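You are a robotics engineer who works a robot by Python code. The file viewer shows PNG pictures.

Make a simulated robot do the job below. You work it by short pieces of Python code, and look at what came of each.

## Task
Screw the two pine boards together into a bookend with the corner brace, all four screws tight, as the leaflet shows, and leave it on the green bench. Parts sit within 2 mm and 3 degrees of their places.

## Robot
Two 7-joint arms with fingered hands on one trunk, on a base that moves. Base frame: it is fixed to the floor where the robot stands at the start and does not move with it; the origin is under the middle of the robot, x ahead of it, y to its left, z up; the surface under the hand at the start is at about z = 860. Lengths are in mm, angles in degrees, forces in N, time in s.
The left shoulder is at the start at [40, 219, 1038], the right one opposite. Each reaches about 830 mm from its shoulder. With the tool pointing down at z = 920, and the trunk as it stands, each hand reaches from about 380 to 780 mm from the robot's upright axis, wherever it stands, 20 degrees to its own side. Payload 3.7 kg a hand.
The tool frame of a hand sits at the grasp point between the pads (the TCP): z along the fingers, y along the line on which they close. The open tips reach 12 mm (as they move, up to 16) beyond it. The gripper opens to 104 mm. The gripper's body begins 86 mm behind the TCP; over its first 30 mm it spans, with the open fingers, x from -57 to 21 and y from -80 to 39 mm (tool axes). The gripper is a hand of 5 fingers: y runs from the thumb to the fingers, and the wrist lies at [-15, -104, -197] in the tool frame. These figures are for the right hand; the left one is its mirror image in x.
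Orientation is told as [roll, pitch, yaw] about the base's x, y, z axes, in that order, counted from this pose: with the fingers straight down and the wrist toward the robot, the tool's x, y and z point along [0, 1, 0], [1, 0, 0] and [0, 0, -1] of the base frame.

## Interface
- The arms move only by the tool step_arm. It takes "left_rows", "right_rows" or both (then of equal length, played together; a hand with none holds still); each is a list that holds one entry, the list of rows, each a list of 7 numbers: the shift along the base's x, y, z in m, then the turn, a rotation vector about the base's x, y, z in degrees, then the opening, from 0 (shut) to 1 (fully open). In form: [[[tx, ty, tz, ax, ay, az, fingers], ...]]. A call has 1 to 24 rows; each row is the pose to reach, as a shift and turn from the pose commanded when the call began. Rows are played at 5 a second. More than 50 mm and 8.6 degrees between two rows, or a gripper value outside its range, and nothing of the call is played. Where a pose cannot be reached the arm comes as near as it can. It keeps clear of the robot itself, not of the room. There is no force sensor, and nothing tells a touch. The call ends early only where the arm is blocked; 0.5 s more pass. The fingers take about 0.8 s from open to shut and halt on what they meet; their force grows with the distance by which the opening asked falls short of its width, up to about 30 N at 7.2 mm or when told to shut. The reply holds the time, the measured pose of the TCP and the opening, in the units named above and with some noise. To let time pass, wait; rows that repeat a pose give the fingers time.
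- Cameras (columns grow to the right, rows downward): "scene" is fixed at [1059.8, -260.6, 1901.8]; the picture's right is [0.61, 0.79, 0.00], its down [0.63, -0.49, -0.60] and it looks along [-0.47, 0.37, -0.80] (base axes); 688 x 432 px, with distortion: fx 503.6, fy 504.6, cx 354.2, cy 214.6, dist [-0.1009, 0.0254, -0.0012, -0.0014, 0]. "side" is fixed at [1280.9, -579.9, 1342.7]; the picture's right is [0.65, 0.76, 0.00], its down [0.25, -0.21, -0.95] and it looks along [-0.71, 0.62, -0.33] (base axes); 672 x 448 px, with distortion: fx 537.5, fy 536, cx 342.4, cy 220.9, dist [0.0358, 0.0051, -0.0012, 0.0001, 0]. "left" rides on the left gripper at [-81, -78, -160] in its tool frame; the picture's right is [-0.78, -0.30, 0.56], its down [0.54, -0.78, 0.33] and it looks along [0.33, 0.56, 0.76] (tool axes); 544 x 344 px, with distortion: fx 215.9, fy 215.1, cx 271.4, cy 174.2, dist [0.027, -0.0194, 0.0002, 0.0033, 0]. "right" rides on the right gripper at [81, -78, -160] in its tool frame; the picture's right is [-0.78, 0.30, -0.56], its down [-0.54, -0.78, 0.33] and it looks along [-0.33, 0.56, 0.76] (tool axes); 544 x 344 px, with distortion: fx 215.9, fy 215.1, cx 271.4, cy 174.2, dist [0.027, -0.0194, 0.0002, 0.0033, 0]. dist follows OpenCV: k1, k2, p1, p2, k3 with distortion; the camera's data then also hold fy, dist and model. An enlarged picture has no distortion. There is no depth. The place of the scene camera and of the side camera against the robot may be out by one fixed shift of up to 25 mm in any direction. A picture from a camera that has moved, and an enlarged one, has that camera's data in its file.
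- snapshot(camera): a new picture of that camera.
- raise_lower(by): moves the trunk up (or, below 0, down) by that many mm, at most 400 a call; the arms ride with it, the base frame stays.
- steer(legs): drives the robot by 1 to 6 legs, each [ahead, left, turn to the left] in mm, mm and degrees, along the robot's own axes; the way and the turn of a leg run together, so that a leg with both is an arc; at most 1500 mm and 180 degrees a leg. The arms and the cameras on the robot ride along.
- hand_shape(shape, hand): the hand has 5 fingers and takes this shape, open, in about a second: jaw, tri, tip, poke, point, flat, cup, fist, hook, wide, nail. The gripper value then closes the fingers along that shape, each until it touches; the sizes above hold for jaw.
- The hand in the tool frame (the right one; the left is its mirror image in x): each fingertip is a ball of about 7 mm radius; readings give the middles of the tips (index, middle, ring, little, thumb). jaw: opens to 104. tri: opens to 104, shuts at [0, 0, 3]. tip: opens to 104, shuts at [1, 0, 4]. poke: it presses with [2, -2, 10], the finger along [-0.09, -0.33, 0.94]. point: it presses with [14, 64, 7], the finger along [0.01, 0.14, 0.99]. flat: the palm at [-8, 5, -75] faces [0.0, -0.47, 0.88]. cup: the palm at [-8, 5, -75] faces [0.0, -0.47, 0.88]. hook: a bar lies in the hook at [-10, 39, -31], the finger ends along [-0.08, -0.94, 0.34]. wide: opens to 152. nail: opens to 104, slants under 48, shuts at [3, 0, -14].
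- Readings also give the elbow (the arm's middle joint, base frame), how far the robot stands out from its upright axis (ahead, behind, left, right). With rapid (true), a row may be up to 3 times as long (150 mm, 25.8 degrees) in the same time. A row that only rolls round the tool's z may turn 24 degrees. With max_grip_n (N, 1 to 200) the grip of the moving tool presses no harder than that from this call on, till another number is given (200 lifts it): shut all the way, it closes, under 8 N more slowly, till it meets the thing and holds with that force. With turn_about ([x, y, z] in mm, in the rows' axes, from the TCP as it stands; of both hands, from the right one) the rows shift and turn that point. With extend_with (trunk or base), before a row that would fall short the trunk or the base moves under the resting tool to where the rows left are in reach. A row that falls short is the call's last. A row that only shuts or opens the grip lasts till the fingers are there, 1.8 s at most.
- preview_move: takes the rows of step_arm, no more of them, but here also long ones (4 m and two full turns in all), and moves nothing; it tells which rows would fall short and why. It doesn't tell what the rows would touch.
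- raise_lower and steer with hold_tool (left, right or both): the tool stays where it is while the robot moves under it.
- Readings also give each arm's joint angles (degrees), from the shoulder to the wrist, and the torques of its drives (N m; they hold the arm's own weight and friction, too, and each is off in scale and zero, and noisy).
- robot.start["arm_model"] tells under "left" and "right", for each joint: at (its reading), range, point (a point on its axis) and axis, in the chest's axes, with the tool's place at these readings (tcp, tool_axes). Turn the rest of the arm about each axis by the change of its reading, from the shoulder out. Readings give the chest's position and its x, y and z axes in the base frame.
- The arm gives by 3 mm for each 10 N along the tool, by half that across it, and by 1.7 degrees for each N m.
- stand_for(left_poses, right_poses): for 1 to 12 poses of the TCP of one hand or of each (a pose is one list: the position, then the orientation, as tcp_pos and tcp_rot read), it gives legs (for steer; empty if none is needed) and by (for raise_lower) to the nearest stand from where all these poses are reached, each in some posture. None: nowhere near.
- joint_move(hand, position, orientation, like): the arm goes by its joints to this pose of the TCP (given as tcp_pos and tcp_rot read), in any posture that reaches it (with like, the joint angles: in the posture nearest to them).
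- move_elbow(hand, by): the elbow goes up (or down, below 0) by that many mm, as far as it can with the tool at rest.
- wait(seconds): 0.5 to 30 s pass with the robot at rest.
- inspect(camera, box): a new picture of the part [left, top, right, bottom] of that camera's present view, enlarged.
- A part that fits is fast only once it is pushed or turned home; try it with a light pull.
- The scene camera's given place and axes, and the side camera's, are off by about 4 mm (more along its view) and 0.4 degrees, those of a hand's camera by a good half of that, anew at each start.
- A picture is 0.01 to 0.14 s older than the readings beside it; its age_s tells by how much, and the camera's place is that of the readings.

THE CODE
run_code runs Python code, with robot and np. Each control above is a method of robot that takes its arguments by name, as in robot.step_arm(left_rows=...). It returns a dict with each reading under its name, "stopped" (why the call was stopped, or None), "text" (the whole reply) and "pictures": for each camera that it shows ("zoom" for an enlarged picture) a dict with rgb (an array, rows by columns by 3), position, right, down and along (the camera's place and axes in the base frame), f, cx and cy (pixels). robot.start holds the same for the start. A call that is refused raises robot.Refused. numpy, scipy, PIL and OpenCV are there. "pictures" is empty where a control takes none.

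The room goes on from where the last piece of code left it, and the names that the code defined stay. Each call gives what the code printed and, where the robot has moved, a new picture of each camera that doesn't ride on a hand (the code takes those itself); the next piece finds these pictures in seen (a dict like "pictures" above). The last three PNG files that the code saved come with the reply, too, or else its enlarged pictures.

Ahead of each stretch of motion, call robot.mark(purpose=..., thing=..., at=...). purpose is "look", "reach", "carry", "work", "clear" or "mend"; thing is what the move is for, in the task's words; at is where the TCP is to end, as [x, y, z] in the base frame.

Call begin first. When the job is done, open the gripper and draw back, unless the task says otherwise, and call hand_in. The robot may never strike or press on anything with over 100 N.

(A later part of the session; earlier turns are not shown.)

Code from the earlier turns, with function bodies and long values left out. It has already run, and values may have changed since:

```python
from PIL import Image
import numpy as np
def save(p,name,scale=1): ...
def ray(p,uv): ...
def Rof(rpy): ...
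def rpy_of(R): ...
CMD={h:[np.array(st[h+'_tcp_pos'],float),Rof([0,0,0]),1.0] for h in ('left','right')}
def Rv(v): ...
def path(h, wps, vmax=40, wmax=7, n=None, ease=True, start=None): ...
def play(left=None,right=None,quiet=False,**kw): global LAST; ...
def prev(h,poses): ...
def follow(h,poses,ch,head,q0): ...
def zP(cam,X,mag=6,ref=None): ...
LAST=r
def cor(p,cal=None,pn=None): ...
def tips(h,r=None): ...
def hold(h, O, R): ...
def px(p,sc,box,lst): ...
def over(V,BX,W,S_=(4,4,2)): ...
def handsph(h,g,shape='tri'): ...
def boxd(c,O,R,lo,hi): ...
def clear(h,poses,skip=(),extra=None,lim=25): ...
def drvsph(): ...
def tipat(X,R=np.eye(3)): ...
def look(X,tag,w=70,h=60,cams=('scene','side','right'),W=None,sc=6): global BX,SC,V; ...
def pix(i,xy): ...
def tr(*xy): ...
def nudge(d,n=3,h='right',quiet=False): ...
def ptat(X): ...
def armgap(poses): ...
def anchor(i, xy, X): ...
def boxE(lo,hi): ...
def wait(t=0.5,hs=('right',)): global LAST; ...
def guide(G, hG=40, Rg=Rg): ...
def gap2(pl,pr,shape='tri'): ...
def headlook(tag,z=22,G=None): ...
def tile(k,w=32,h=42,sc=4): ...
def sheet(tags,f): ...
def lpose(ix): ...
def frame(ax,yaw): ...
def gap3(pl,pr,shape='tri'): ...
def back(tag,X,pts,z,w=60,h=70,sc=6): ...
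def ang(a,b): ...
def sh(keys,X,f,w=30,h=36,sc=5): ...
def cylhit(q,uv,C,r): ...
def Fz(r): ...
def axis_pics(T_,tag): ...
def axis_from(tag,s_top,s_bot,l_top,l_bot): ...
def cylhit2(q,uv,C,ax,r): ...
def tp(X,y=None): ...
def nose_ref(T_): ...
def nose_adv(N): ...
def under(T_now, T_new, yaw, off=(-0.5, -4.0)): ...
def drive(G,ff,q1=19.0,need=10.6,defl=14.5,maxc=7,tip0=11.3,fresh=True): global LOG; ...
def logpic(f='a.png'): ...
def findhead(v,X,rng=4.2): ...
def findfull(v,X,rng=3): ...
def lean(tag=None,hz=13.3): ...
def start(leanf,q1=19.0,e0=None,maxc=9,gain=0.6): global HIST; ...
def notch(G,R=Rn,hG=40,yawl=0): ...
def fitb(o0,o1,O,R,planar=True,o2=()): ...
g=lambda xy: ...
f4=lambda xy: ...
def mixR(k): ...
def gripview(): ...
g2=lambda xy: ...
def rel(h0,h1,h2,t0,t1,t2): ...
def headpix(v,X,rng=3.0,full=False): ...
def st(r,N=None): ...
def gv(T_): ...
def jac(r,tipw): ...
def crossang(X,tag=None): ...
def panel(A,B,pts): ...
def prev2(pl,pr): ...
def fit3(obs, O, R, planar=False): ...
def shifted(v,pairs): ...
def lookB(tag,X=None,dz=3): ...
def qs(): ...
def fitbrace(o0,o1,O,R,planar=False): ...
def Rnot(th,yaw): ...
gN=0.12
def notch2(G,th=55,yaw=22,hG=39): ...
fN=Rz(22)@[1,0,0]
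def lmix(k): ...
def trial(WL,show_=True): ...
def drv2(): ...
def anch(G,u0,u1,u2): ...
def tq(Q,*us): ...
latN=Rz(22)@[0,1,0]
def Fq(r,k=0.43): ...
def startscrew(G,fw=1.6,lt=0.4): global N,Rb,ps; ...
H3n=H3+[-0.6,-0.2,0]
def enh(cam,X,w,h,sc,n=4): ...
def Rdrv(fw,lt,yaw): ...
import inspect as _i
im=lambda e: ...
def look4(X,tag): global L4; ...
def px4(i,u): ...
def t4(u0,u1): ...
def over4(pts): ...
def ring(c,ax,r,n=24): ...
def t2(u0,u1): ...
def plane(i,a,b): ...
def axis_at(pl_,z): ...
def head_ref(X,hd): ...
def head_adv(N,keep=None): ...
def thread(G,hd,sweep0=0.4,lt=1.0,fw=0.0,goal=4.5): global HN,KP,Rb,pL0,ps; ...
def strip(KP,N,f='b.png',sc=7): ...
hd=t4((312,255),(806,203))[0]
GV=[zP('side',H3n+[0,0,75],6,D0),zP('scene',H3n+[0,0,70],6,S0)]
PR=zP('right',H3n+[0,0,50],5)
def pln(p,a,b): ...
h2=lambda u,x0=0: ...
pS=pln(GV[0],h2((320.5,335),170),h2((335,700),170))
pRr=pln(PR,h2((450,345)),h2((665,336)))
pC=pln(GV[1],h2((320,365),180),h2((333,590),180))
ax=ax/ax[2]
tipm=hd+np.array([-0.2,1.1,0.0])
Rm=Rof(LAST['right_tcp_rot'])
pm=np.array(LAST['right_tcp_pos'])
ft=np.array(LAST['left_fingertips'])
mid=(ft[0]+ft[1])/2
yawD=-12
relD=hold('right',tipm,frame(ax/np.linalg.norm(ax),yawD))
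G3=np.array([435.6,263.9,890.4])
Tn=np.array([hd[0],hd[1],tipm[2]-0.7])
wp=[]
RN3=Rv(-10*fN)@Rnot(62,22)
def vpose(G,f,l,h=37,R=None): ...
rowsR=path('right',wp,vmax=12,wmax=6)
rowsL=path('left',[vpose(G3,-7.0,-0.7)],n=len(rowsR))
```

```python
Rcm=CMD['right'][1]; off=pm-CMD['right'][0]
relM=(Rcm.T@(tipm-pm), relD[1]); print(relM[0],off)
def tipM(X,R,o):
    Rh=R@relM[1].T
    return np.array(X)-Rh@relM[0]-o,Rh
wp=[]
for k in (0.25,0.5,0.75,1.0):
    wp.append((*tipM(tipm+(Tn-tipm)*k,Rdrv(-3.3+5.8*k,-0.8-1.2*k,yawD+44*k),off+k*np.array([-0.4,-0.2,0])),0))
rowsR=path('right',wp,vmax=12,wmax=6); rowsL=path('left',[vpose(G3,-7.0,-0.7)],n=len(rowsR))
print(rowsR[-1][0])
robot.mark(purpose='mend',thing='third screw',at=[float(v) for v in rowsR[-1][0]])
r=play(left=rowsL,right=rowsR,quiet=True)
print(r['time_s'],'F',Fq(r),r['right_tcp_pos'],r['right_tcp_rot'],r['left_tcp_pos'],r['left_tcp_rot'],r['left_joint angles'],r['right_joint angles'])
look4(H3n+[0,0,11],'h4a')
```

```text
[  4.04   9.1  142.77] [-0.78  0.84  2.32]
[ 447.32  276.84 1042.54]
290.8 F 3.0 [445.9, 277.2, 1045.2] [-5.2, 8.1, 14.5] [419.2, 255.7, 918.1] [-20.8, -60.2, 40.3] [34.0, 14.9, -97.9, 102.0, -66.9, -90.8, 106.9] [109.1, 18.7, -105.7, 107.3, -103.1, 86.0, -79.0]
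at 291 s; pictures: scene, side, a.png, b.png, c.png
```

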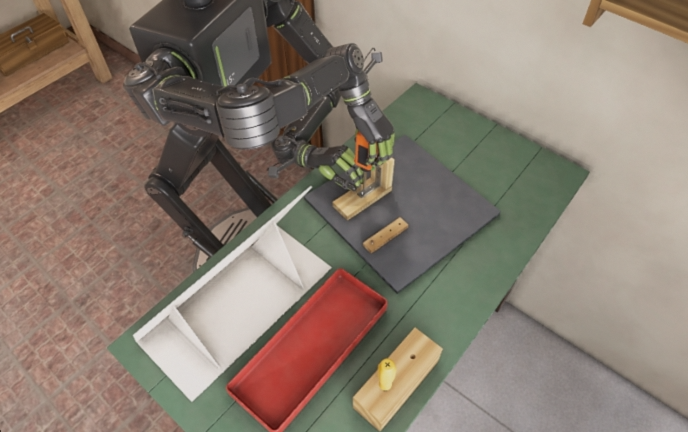

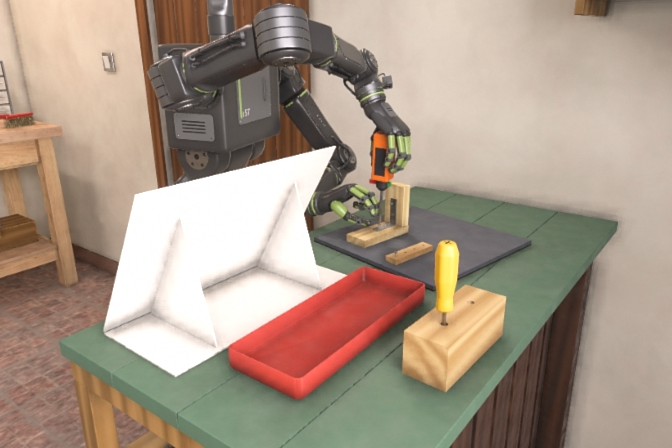

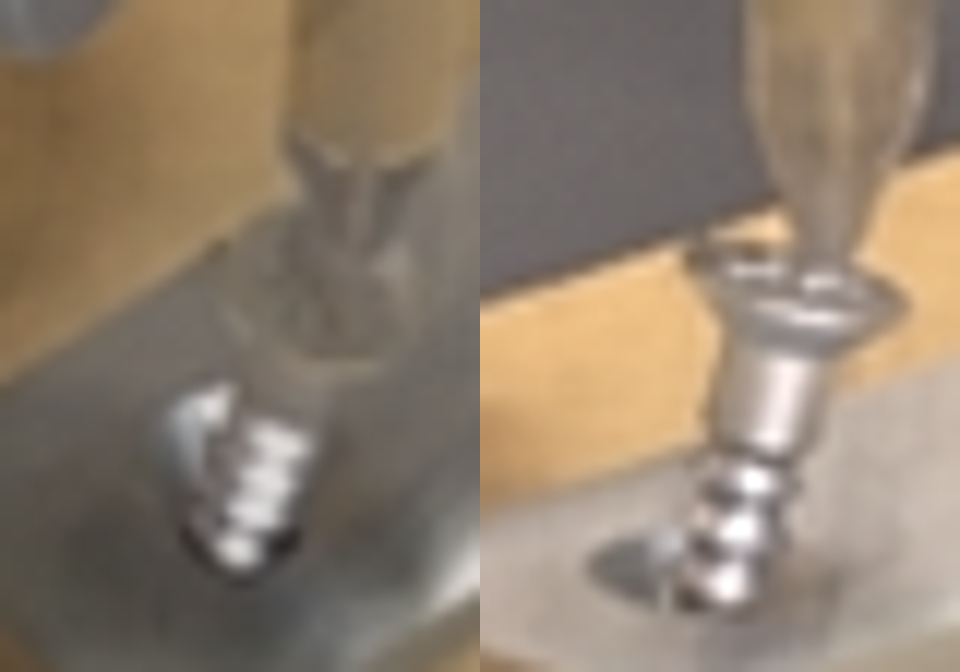

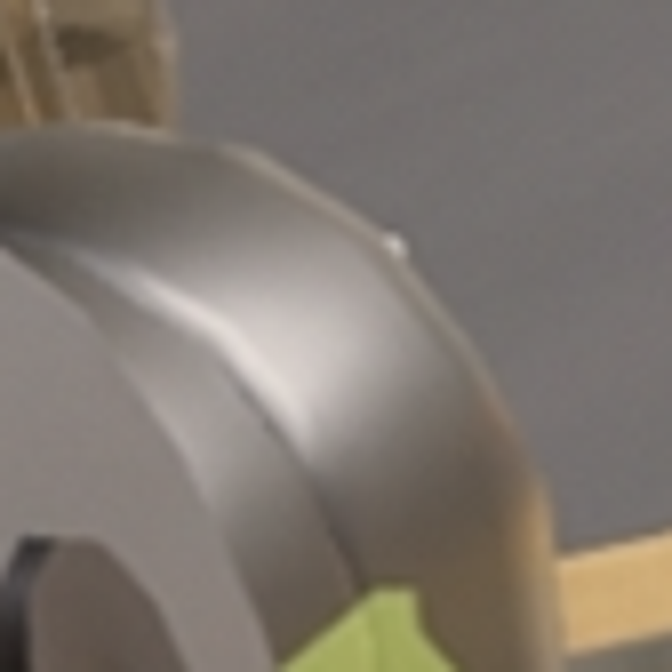

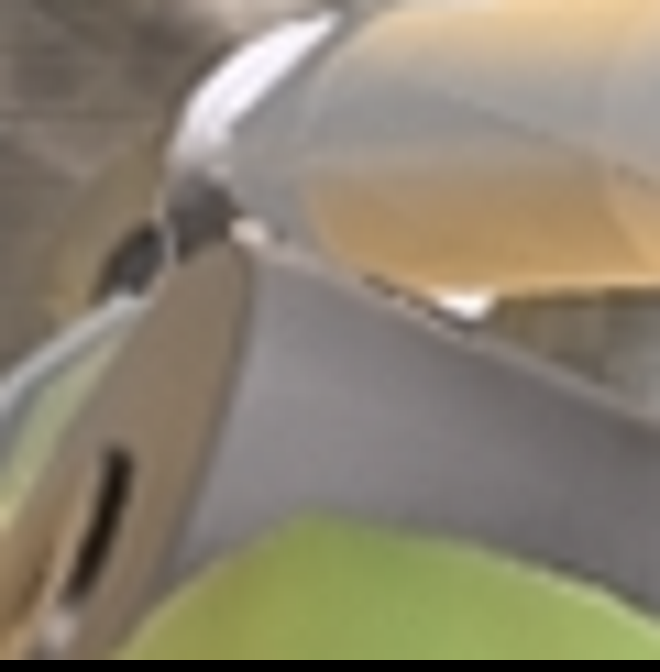

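```python
hd=t4((322,290),(795,283))[0]; tp=t4((357,255),(829,268))[0]; an=t4((243,490),(712,570))[0]
print('head',hd,'tip',tp,'an',an,'tip-head',tp-hd,'head-hole',hd-an)
e1=enh('scene',hd,16,18,15,n=8); e2=enh('side',hd,16,18,15,n=8)
Image.fromarray(np.hstack([im(e1),im(e2)])).save('a.png')
PR=zP('right',hd,6); save(PR,'b.png',2)
```

```text
head [437.35 265.77 903.49] tip [436.82 267.83 903.4 ] an [436.71 262.86 893.91] tip-head [-0.53  2.06 -0.09] head-hole [0.64 2.91 9.58]
at 291 s; pictures: a.png, b.png
```

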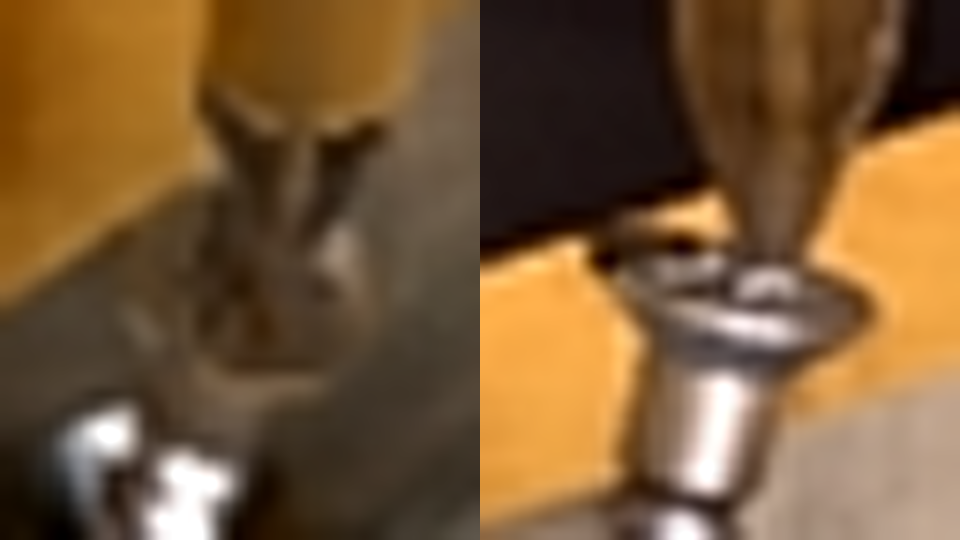

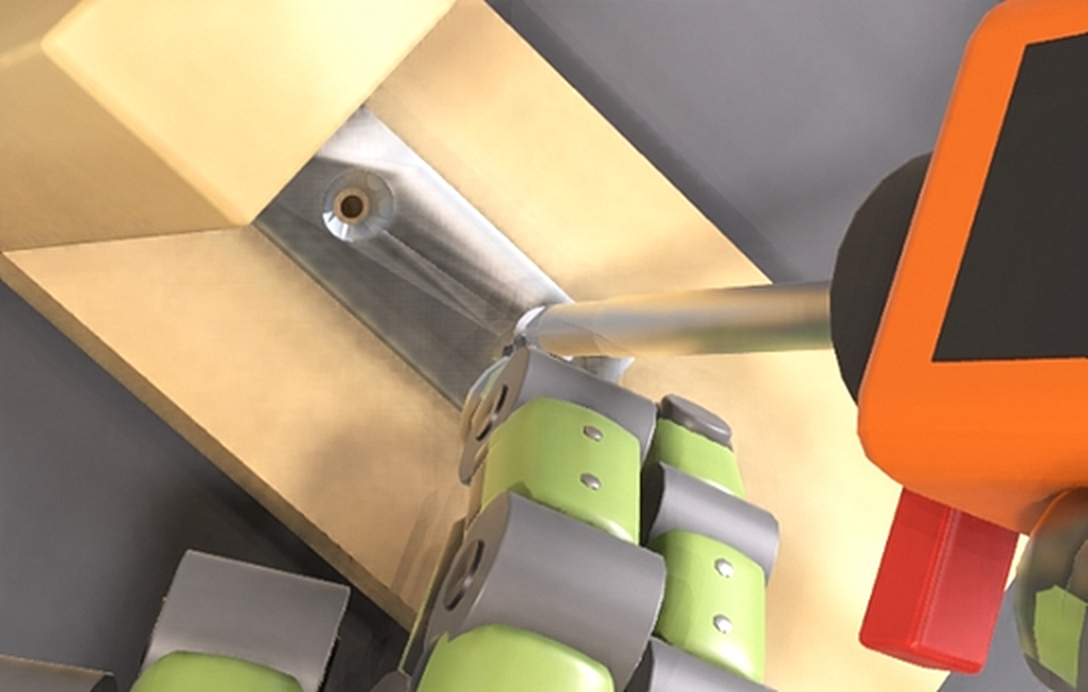

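```python
p0,R0_=CMD['right'][0].copy(),CMD['right'][1].copy()
dl=np.array([0.5,-2.6,2.0])
robot.mark(purpose='mend',thing='third screw',at=[float(v) for v in p0+dl])
r=play(right=[(p0+[0,-0.3,2.2],R0_,0),(p0+[0.3,-1.7,2.4],R0_,0),(p0+dl,R0_,0)],quiet=True)
print(r['time_s'],'F',Fq(r),r['right_tcp_pos'],r['right_tcp_rot'],CMD['right'][0])
look4(H3n+[0,0,11],'h4b')
```

```text
291.7 F -0.8 [448.4, 274.9, 1045.9] [-5.1, 8.1, 14.2] [ 447.82  274.24 1044.54]
at 292 s; pictures: scene, side, a.png, b.png, c.png
```

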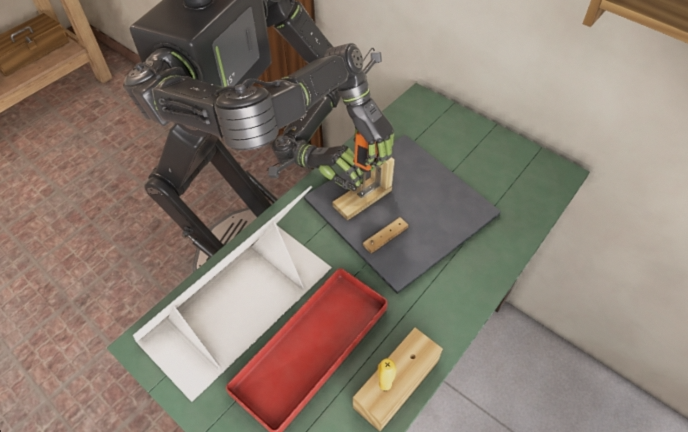

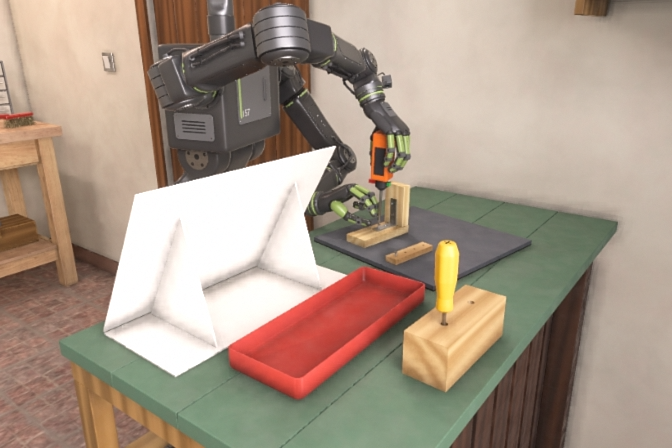

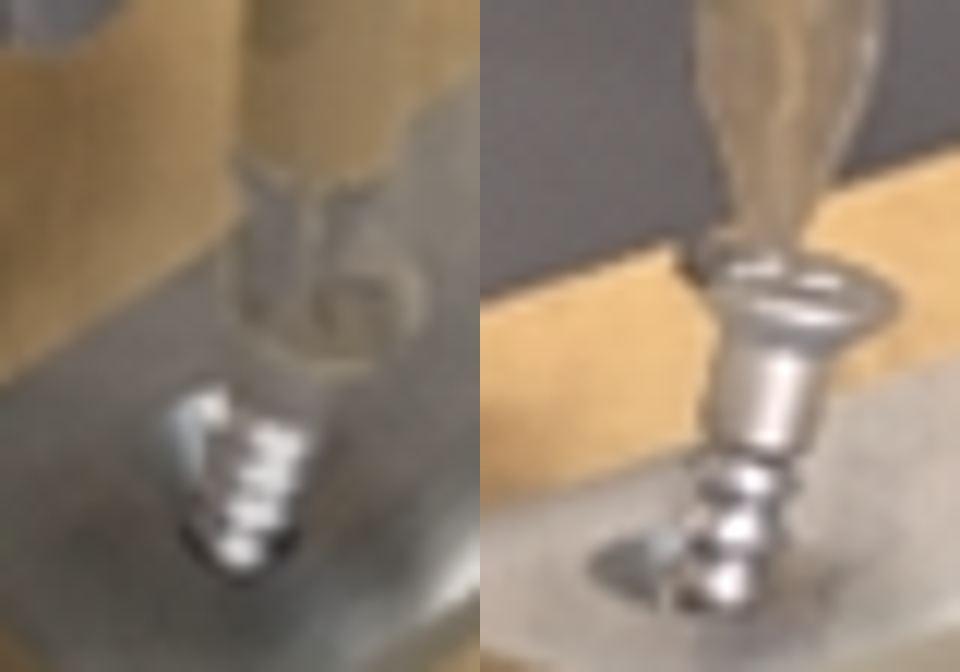

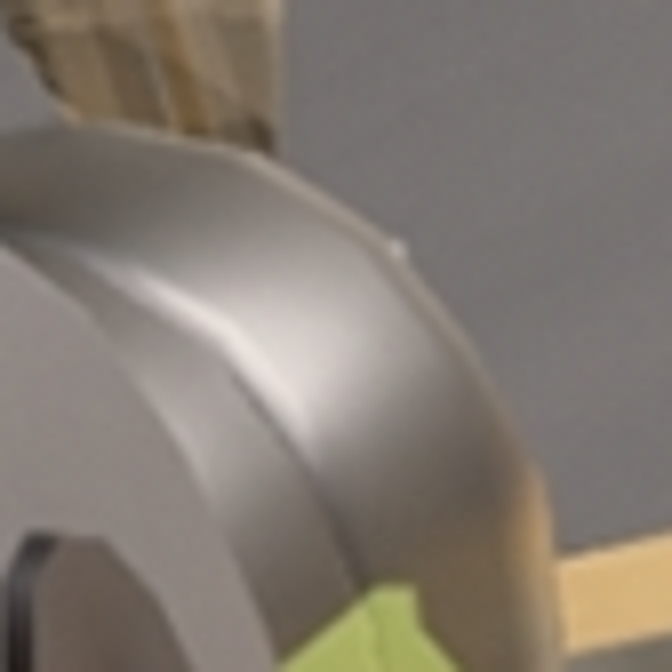

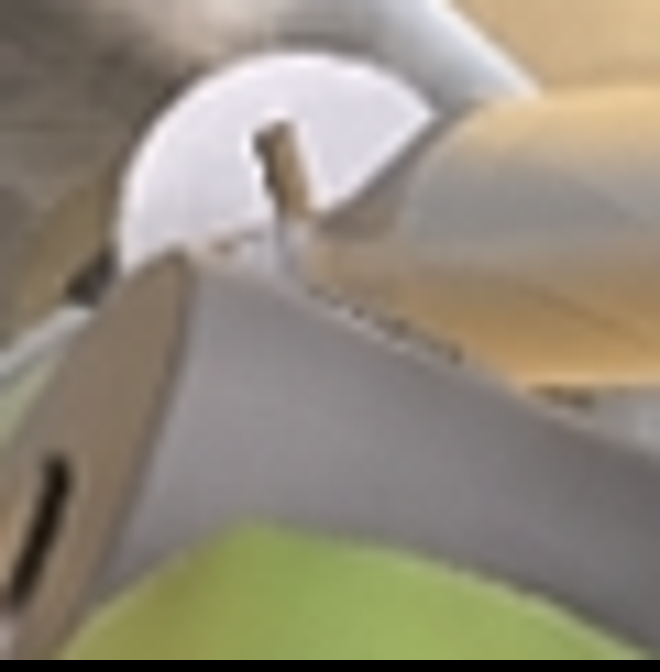

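```python
uV=np.array([0.65,0.76,0]); cV=np.array([0.76,-0.65,0])
p0,R0_=CMD['right'][0].copy(),CMD['right'][1].copy()
dl=1.0*uV+[0,0,-1.8]
robot.mark(purpose='mend',thing='third screw',at=[float(v) for v in p0+dl])
r=play(right=[(p0+1.0*uV+[0,0,-0.6],R0_,0),(p0+dl,R0_,0)],quiet=True)
print(r['time_s'],'F',Fq(r),r['right_tcp_pos'],r['right_tcp_rot'],CMD['right'][0])
look4(H3n+[0,0,11],'h4c')
```

```text
292.4 F 3.7 [446.7, 275.9, 1045.3] [-5.1, 8.1, 14.3] [ 448.47  275.   1042.74]
at 293 s; pictures: scene, side, a.png, b.png, c.png
```

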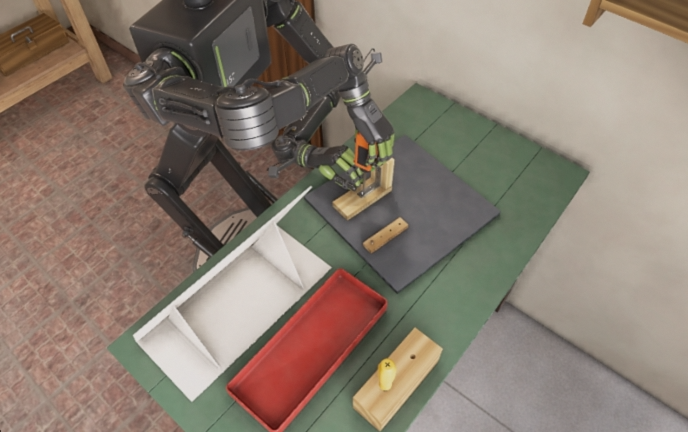

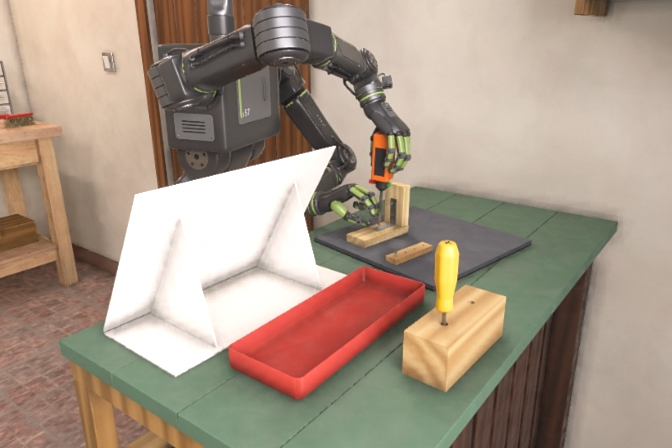

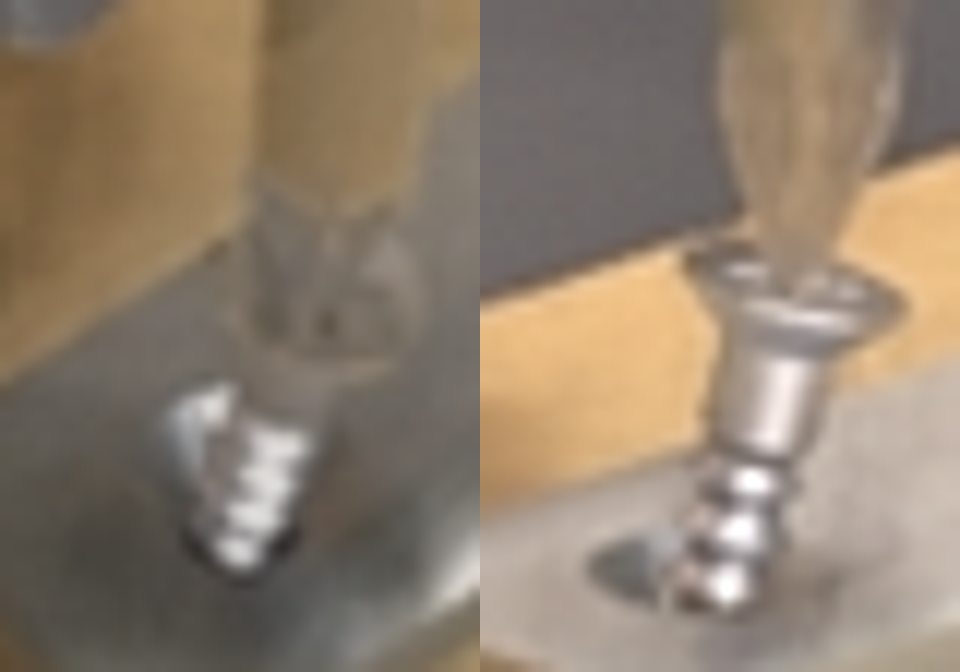

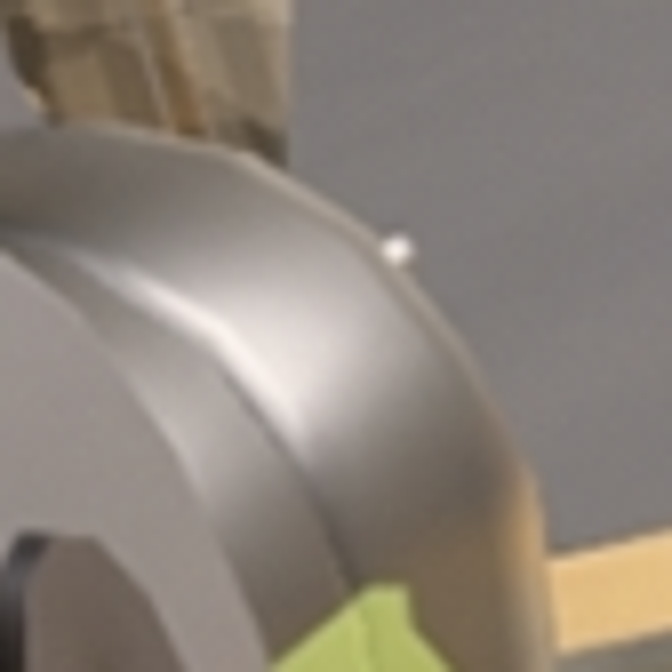

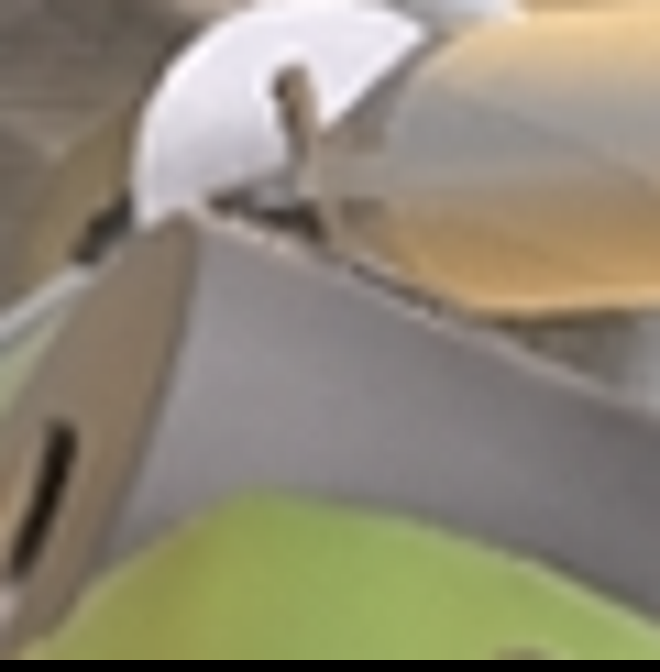

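```python
t_=tips('left'); m_=(t_[0]+t_[1])/2-G3; print('V mid fwd,lat,h',m_@fN,m_@latN,m_[2])
dL=(-6.3-m_@fN)*fN+(-0.5-m_@latN)*latN; print(dL)
p0,R0_=CMD['right'][0].copy(),CMD['right'][1].copy(); q0_=CMD['left'][0].copy()
dl=np.array([-4.4,-2.3,-0.3])
robot.mark(purpose='mend',thing='third screw',at=[float(v) for v in p0+dl])
r=play(right=[(p0+dl*k,R0_,0) for k in (0.35,0.6,0.82,1)],left=[(q0_+dL*k,RN3,gN) for k in (0.35,0.7,1,1)],quiet=True)
print(r['time_s'],'F',Fq(r),r['right_tcp_pos'],r['right_tcp_rot'],CMD['right'][0],r['left_tcp_pos'])
t_=tips('left'); m_=(t_[0]+t_[1])/2-G3; print('V mid fwd,lat,h',m_@fN,m_@latN,m_[2])
look4(H3n+[0,0,11],'h4d')
```

```text
V mid fwd,lat,h -8.814525392266146 0.15333182429207284 37.342861785235414
[2.58 0.34 0.  ]
293.6 F 6.3 [443.8, 274.0, 1046.1] [-5.2, 7.9, 14.4] [ 444.07  272.7  1042.44] [423.1, 256.1, 917.0]
V mid fwd,lat,h -4.998939267395051 -1.0403100710448046 36.1442030355978
at 294 s; pictures: scene, side, a.png, b.png, c.png
```

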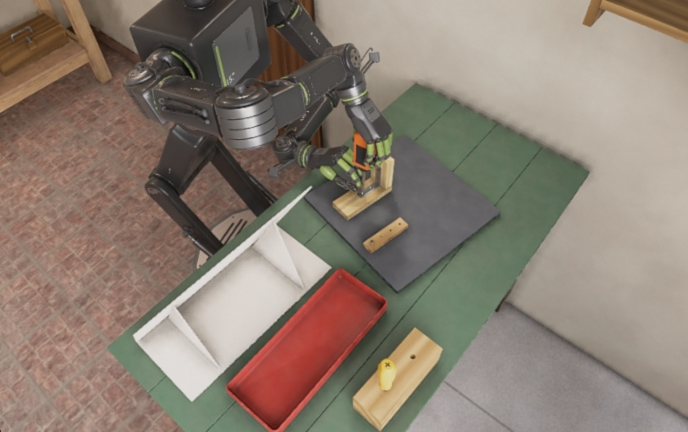

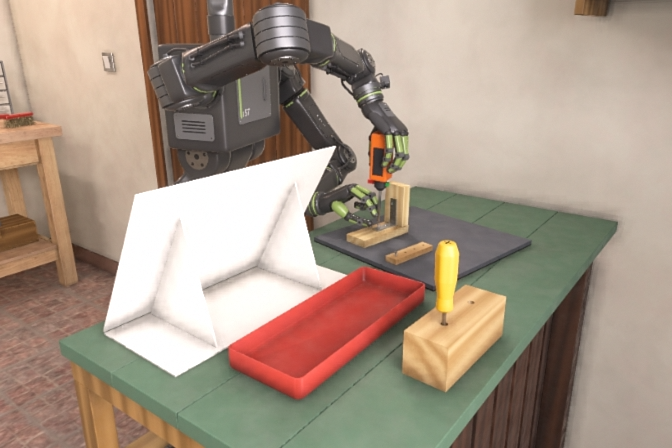

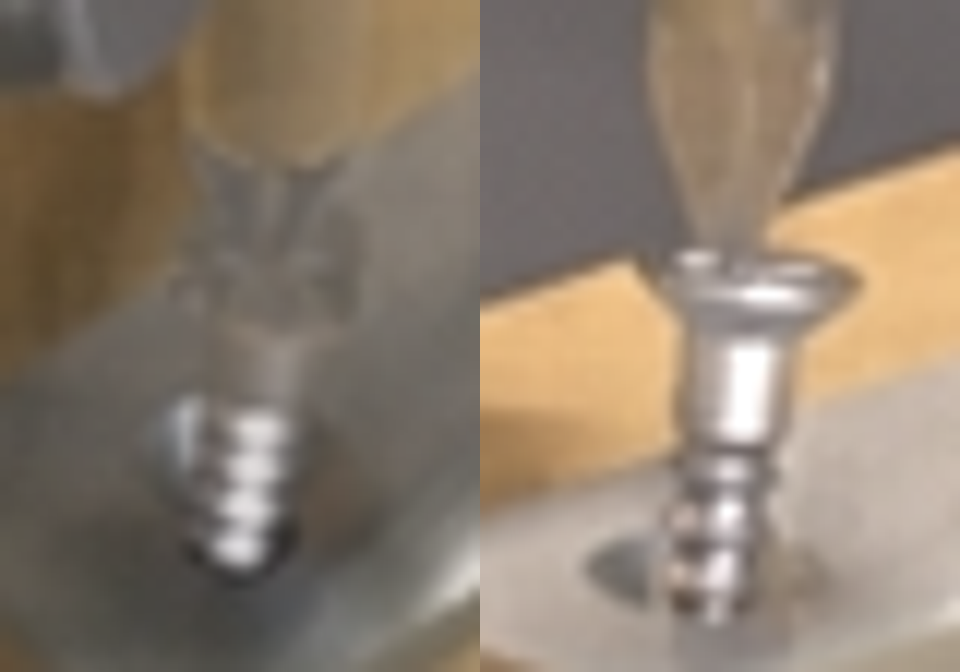

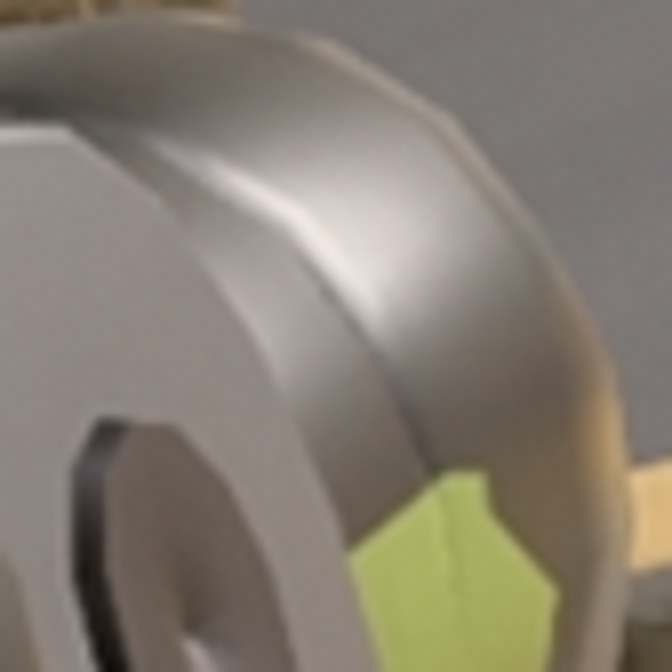

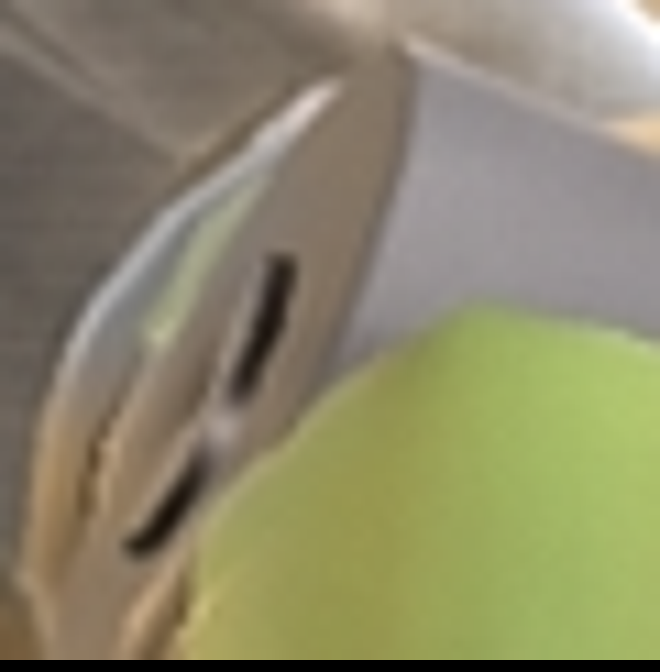

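```python
hd=t4((270,256),(750,270))[0]; tp=t4((252,250),(728,258))[0]
print('head',hd,'tip',tp,'tip-head',tp-hd,'head-hole',hd-G3,(hd-G3)@fN,(hd-G3)@latN)
e1=enh('scene',hd,16,18,15,n=8); e2=enh('side',hd,16,18,15,n=8)
look(np.array([432,262,925.]),'h4e',w=55,h=65,cams=('scene','side'),sc=7)
Image.fromarray(np.hstack([im(e1),im(e2)])).save('c.png')
print(LAST['left_fingertips'],LAST['left_joint torques'],LAST['right_joint torques'])
```

```text
head [435.19 265.46 903.47] tip [434.83 264.85 903.93] tip-head [-0.35 -0.61  0.46] head-hole [-0.41  1.56 13.07] 0.201190648030345 1.599740173679789
[[-7.9, 13.0, 3.6], [7.5, 13.0, 4.1], [25.2, -7.4, -56.3], [36.0, -8.0, -62.0], [0.6, -14.2, 2.6]] [5.87, -1.95, 3.76, 4.63, -0.86, -0.06, -0.04] [13.05, 0.4, 4.73, -0.75, 0.06, 0.29, -0.17]
at 294 s; pictures: a.png, b.png, c.png
```

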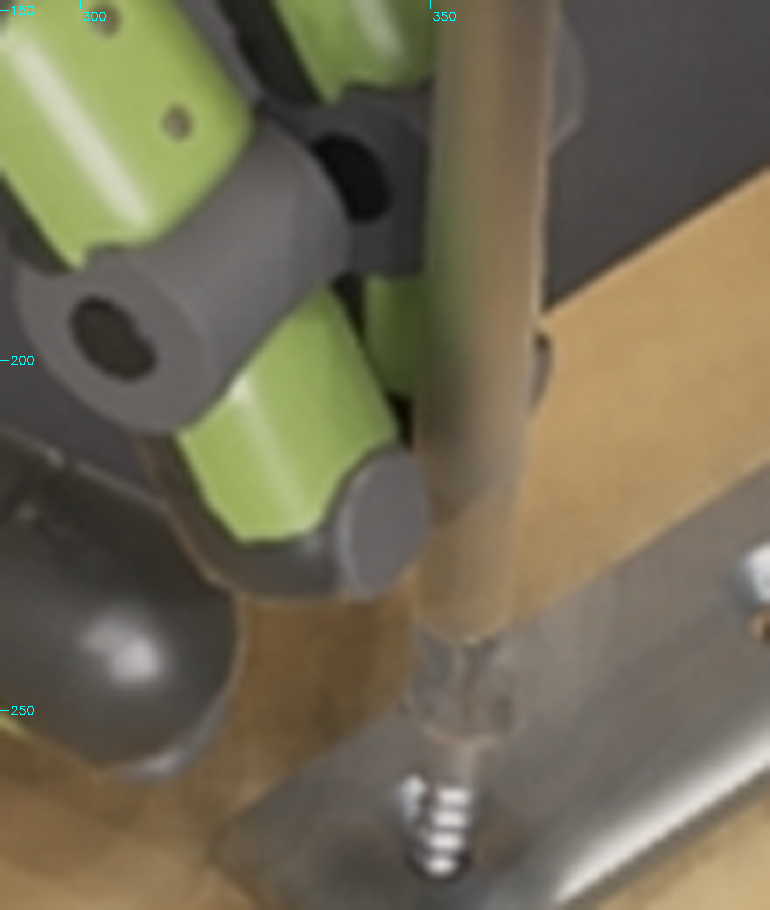

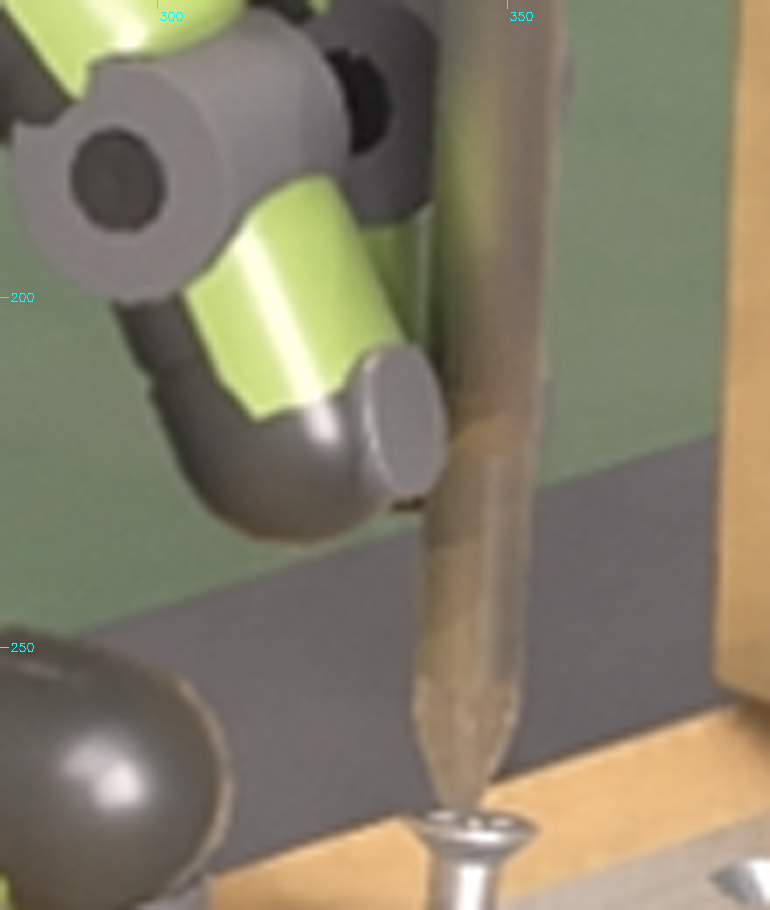

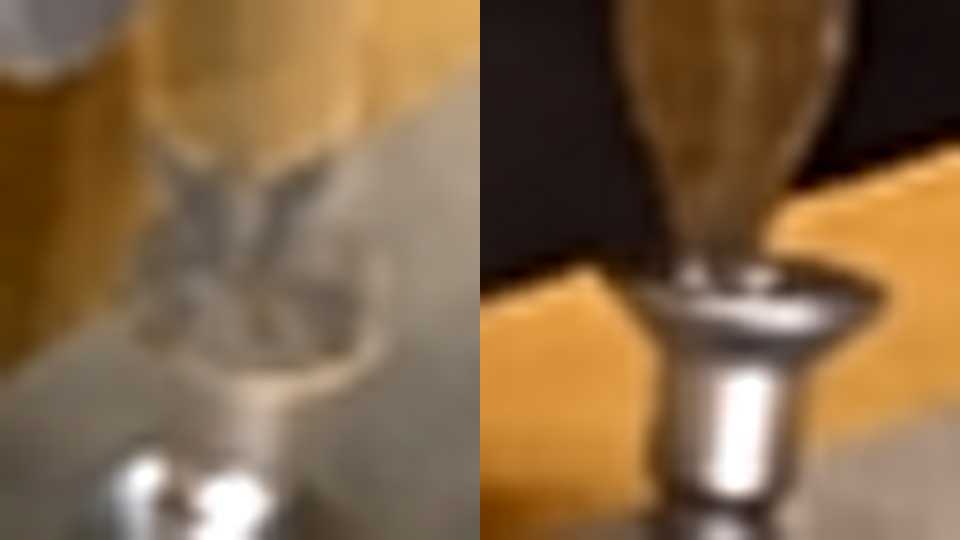

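```python
nail2=t2((385,522),(403,420))[0]; pin2=t2((113,338),(117,180))[0]; pinm=t2((352,178),(355,102))[0]
print('nail',nail2,'idx pin',pin2,'mid pin',pinm); t_=tips('left'); print(t_[:2], nail2-t_[0])
# index ball centre from its outline in both views
ic=t2((300,495),(300,425)); print('index ball',ic)
pS=plane(1,(501,10),(468,690)); pC=plane(0,(495,10),(465,635))
look(np.array([432,262,930.]),'h4f',w=70,h=60,cams=('right','left'),sc=6)
```

```text
nail [439.32 255.69 930.7 ] idx pin [427.41 244.62 944.26] mid pin [426.86 263.27 944.83]
[[433.99 253.97 928.01]
 [428.72 268.15 925.07]] [5.34 1.72 2.68]
index ball (array([433.55, 253.6 , 929.37]), [0.2, 0.2])
at 294 s; pictures: a.png, b.png
```

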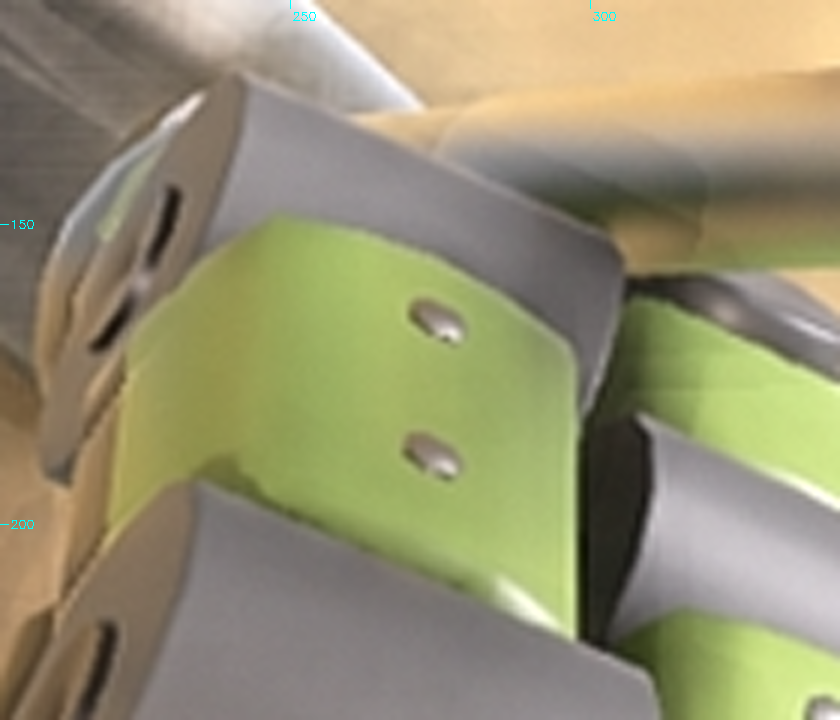

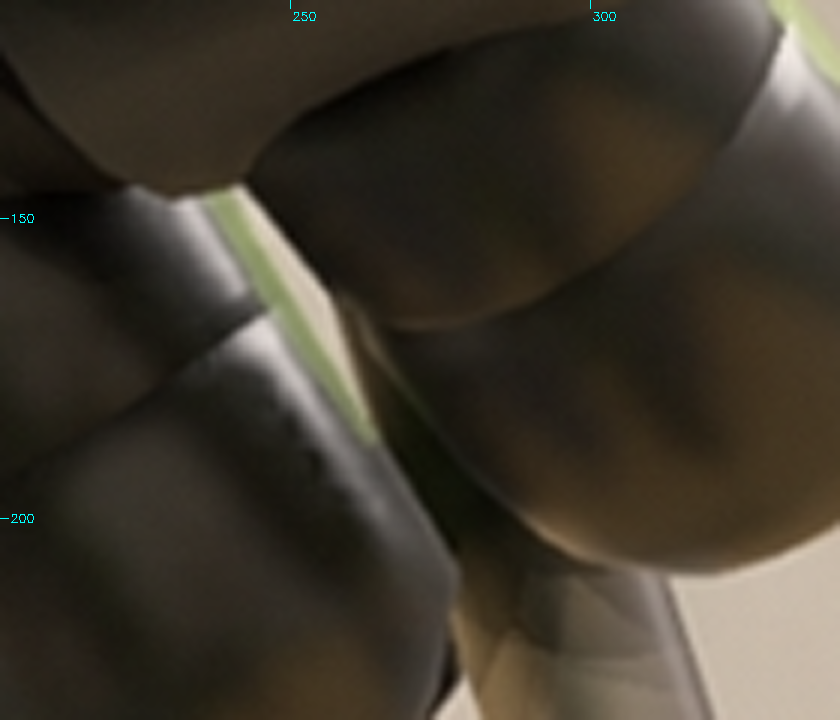

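```python
p0,R0_=CMD['right'][0].copy(),CMD['right'][1].copy()
dl=np.array([0.3,-2.0,0.6])
robot.mark(purpose='mend',thing='third screw',at=[float(v) for v in p0+dl])
r=play(right=[(p0+dl*k,R0_,0) for k in (0.5,1)],quiet=True)
print(r['time_s'],'F',Fq(r),r['right_tcp_pos'],r['right_tcp_rot'],CMD['right'][0],r['left_tcp_pos'])
look4(H3n+[0,0,11],'h4g')
e1=enh('scene',hd,16,18,15,n=6); e2=enh('side',hd,16,18,15,n=6)
Image.fromarray(np.hstack([im(e1),im(e2)])).save('b.png')
```

```text
294.5 F 3.0 [443.6, 271.6, 1046.1] [-4.9, 8.1, 14.4] [ 444.37  270.7  1043.04] [423.3, 256.1, 916.7]
at 295 s; pictures: scene, side, a.png, c.png, b.png
```

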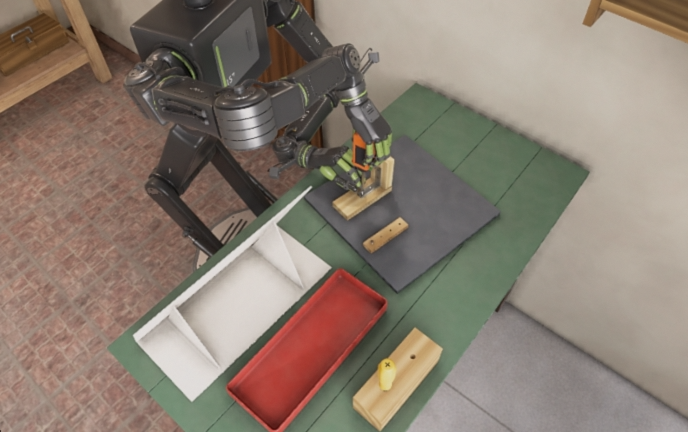

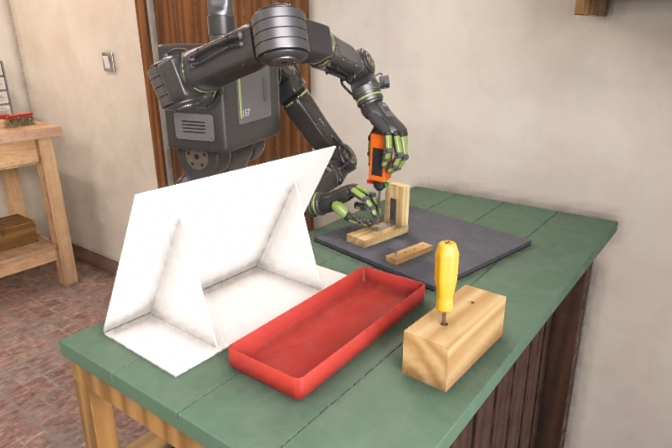

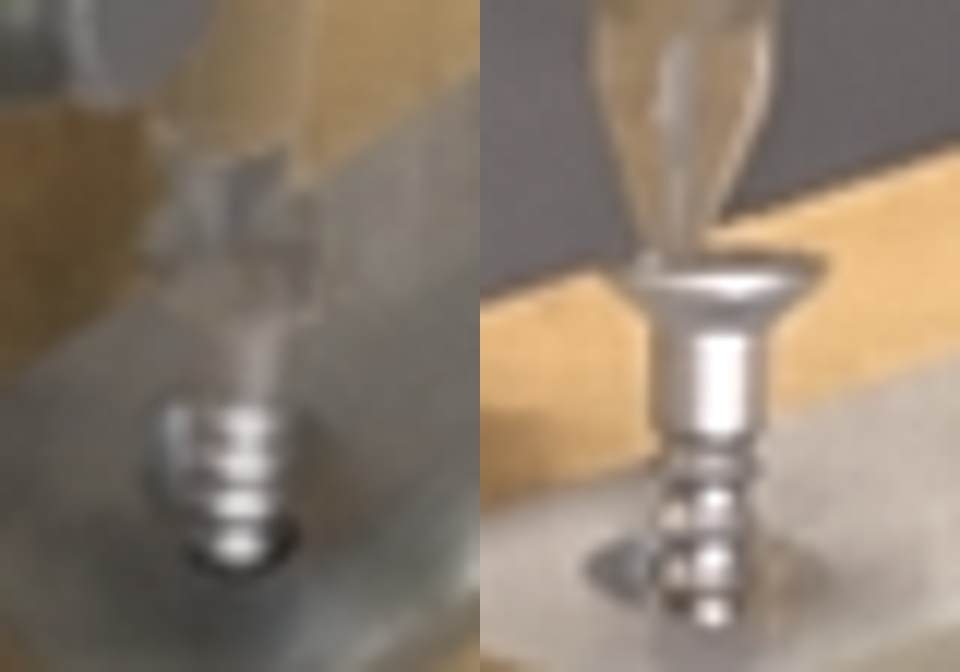

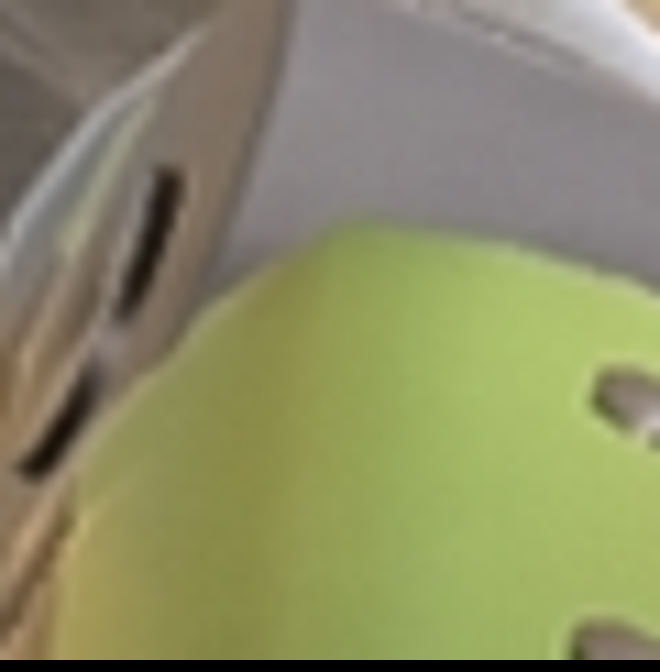

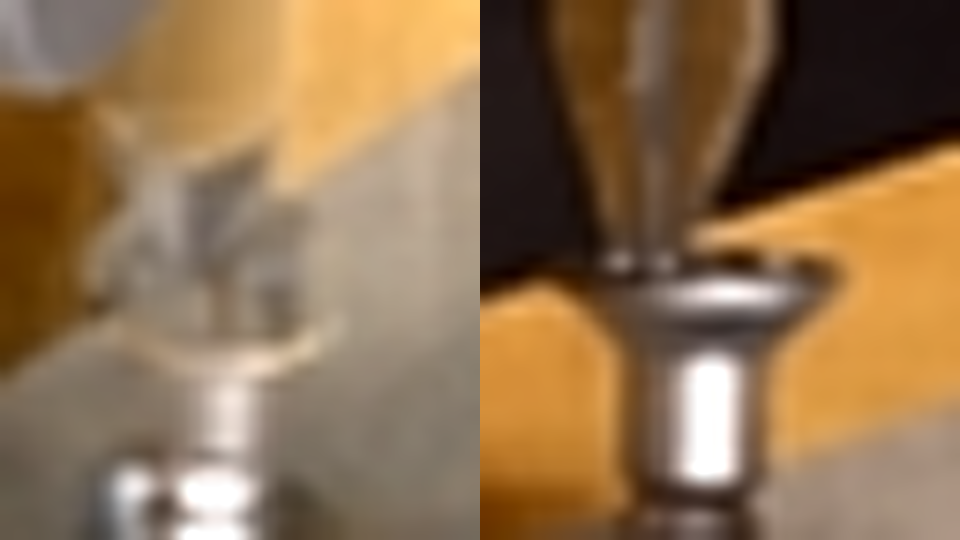

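```python
hd=t4((230,250),(712,265))[0]; tp=t4((200,240),(668,255))[0]
print('head',hd,'tip',tp,'tip-head',tp-hd,'head-hole',hd-G3,(hd-G3)@fN,(hd-G3)@latN,'tip',(tp-G3)@fN,(tp-G3)@latN)
look(np.array([432,262,925.]),'h4h',w=55,h=65,cams=('scene','side'),sc=7)
pl=zP('left',G3+[0,0,30],4); save(pl,'c.png',2)
print(LAST['left_fingertips'],LAST['left_joint torques'],LAST['right_joint torques'])
```

```text
head [434.28 264.47 903.65] tip [433.27 263.67 903.89] tip-head [-1.01 -0.8   0.24] head-hole [-1.32  0.57 13.25] -1.0119864696498668 1.0238938311057735 tip -2.2453709532903114 0.6642173742578048
[[-7.9, 13.0, 3.6], [8.9, 13.9, 3.7], [25.2, -7.4, -56.3], [36.0, -8.0, -62.0], [0.6, -14.2, 2.6]] [5.99, -2.9, 3.62, 4.05, -0.76, -0.26, -0.16] [14.46, 0.8, 4.95, -0.67, -0.34, 0.59, -0.18]
at 295 s; pictures: a.png, b.png, c.png
```

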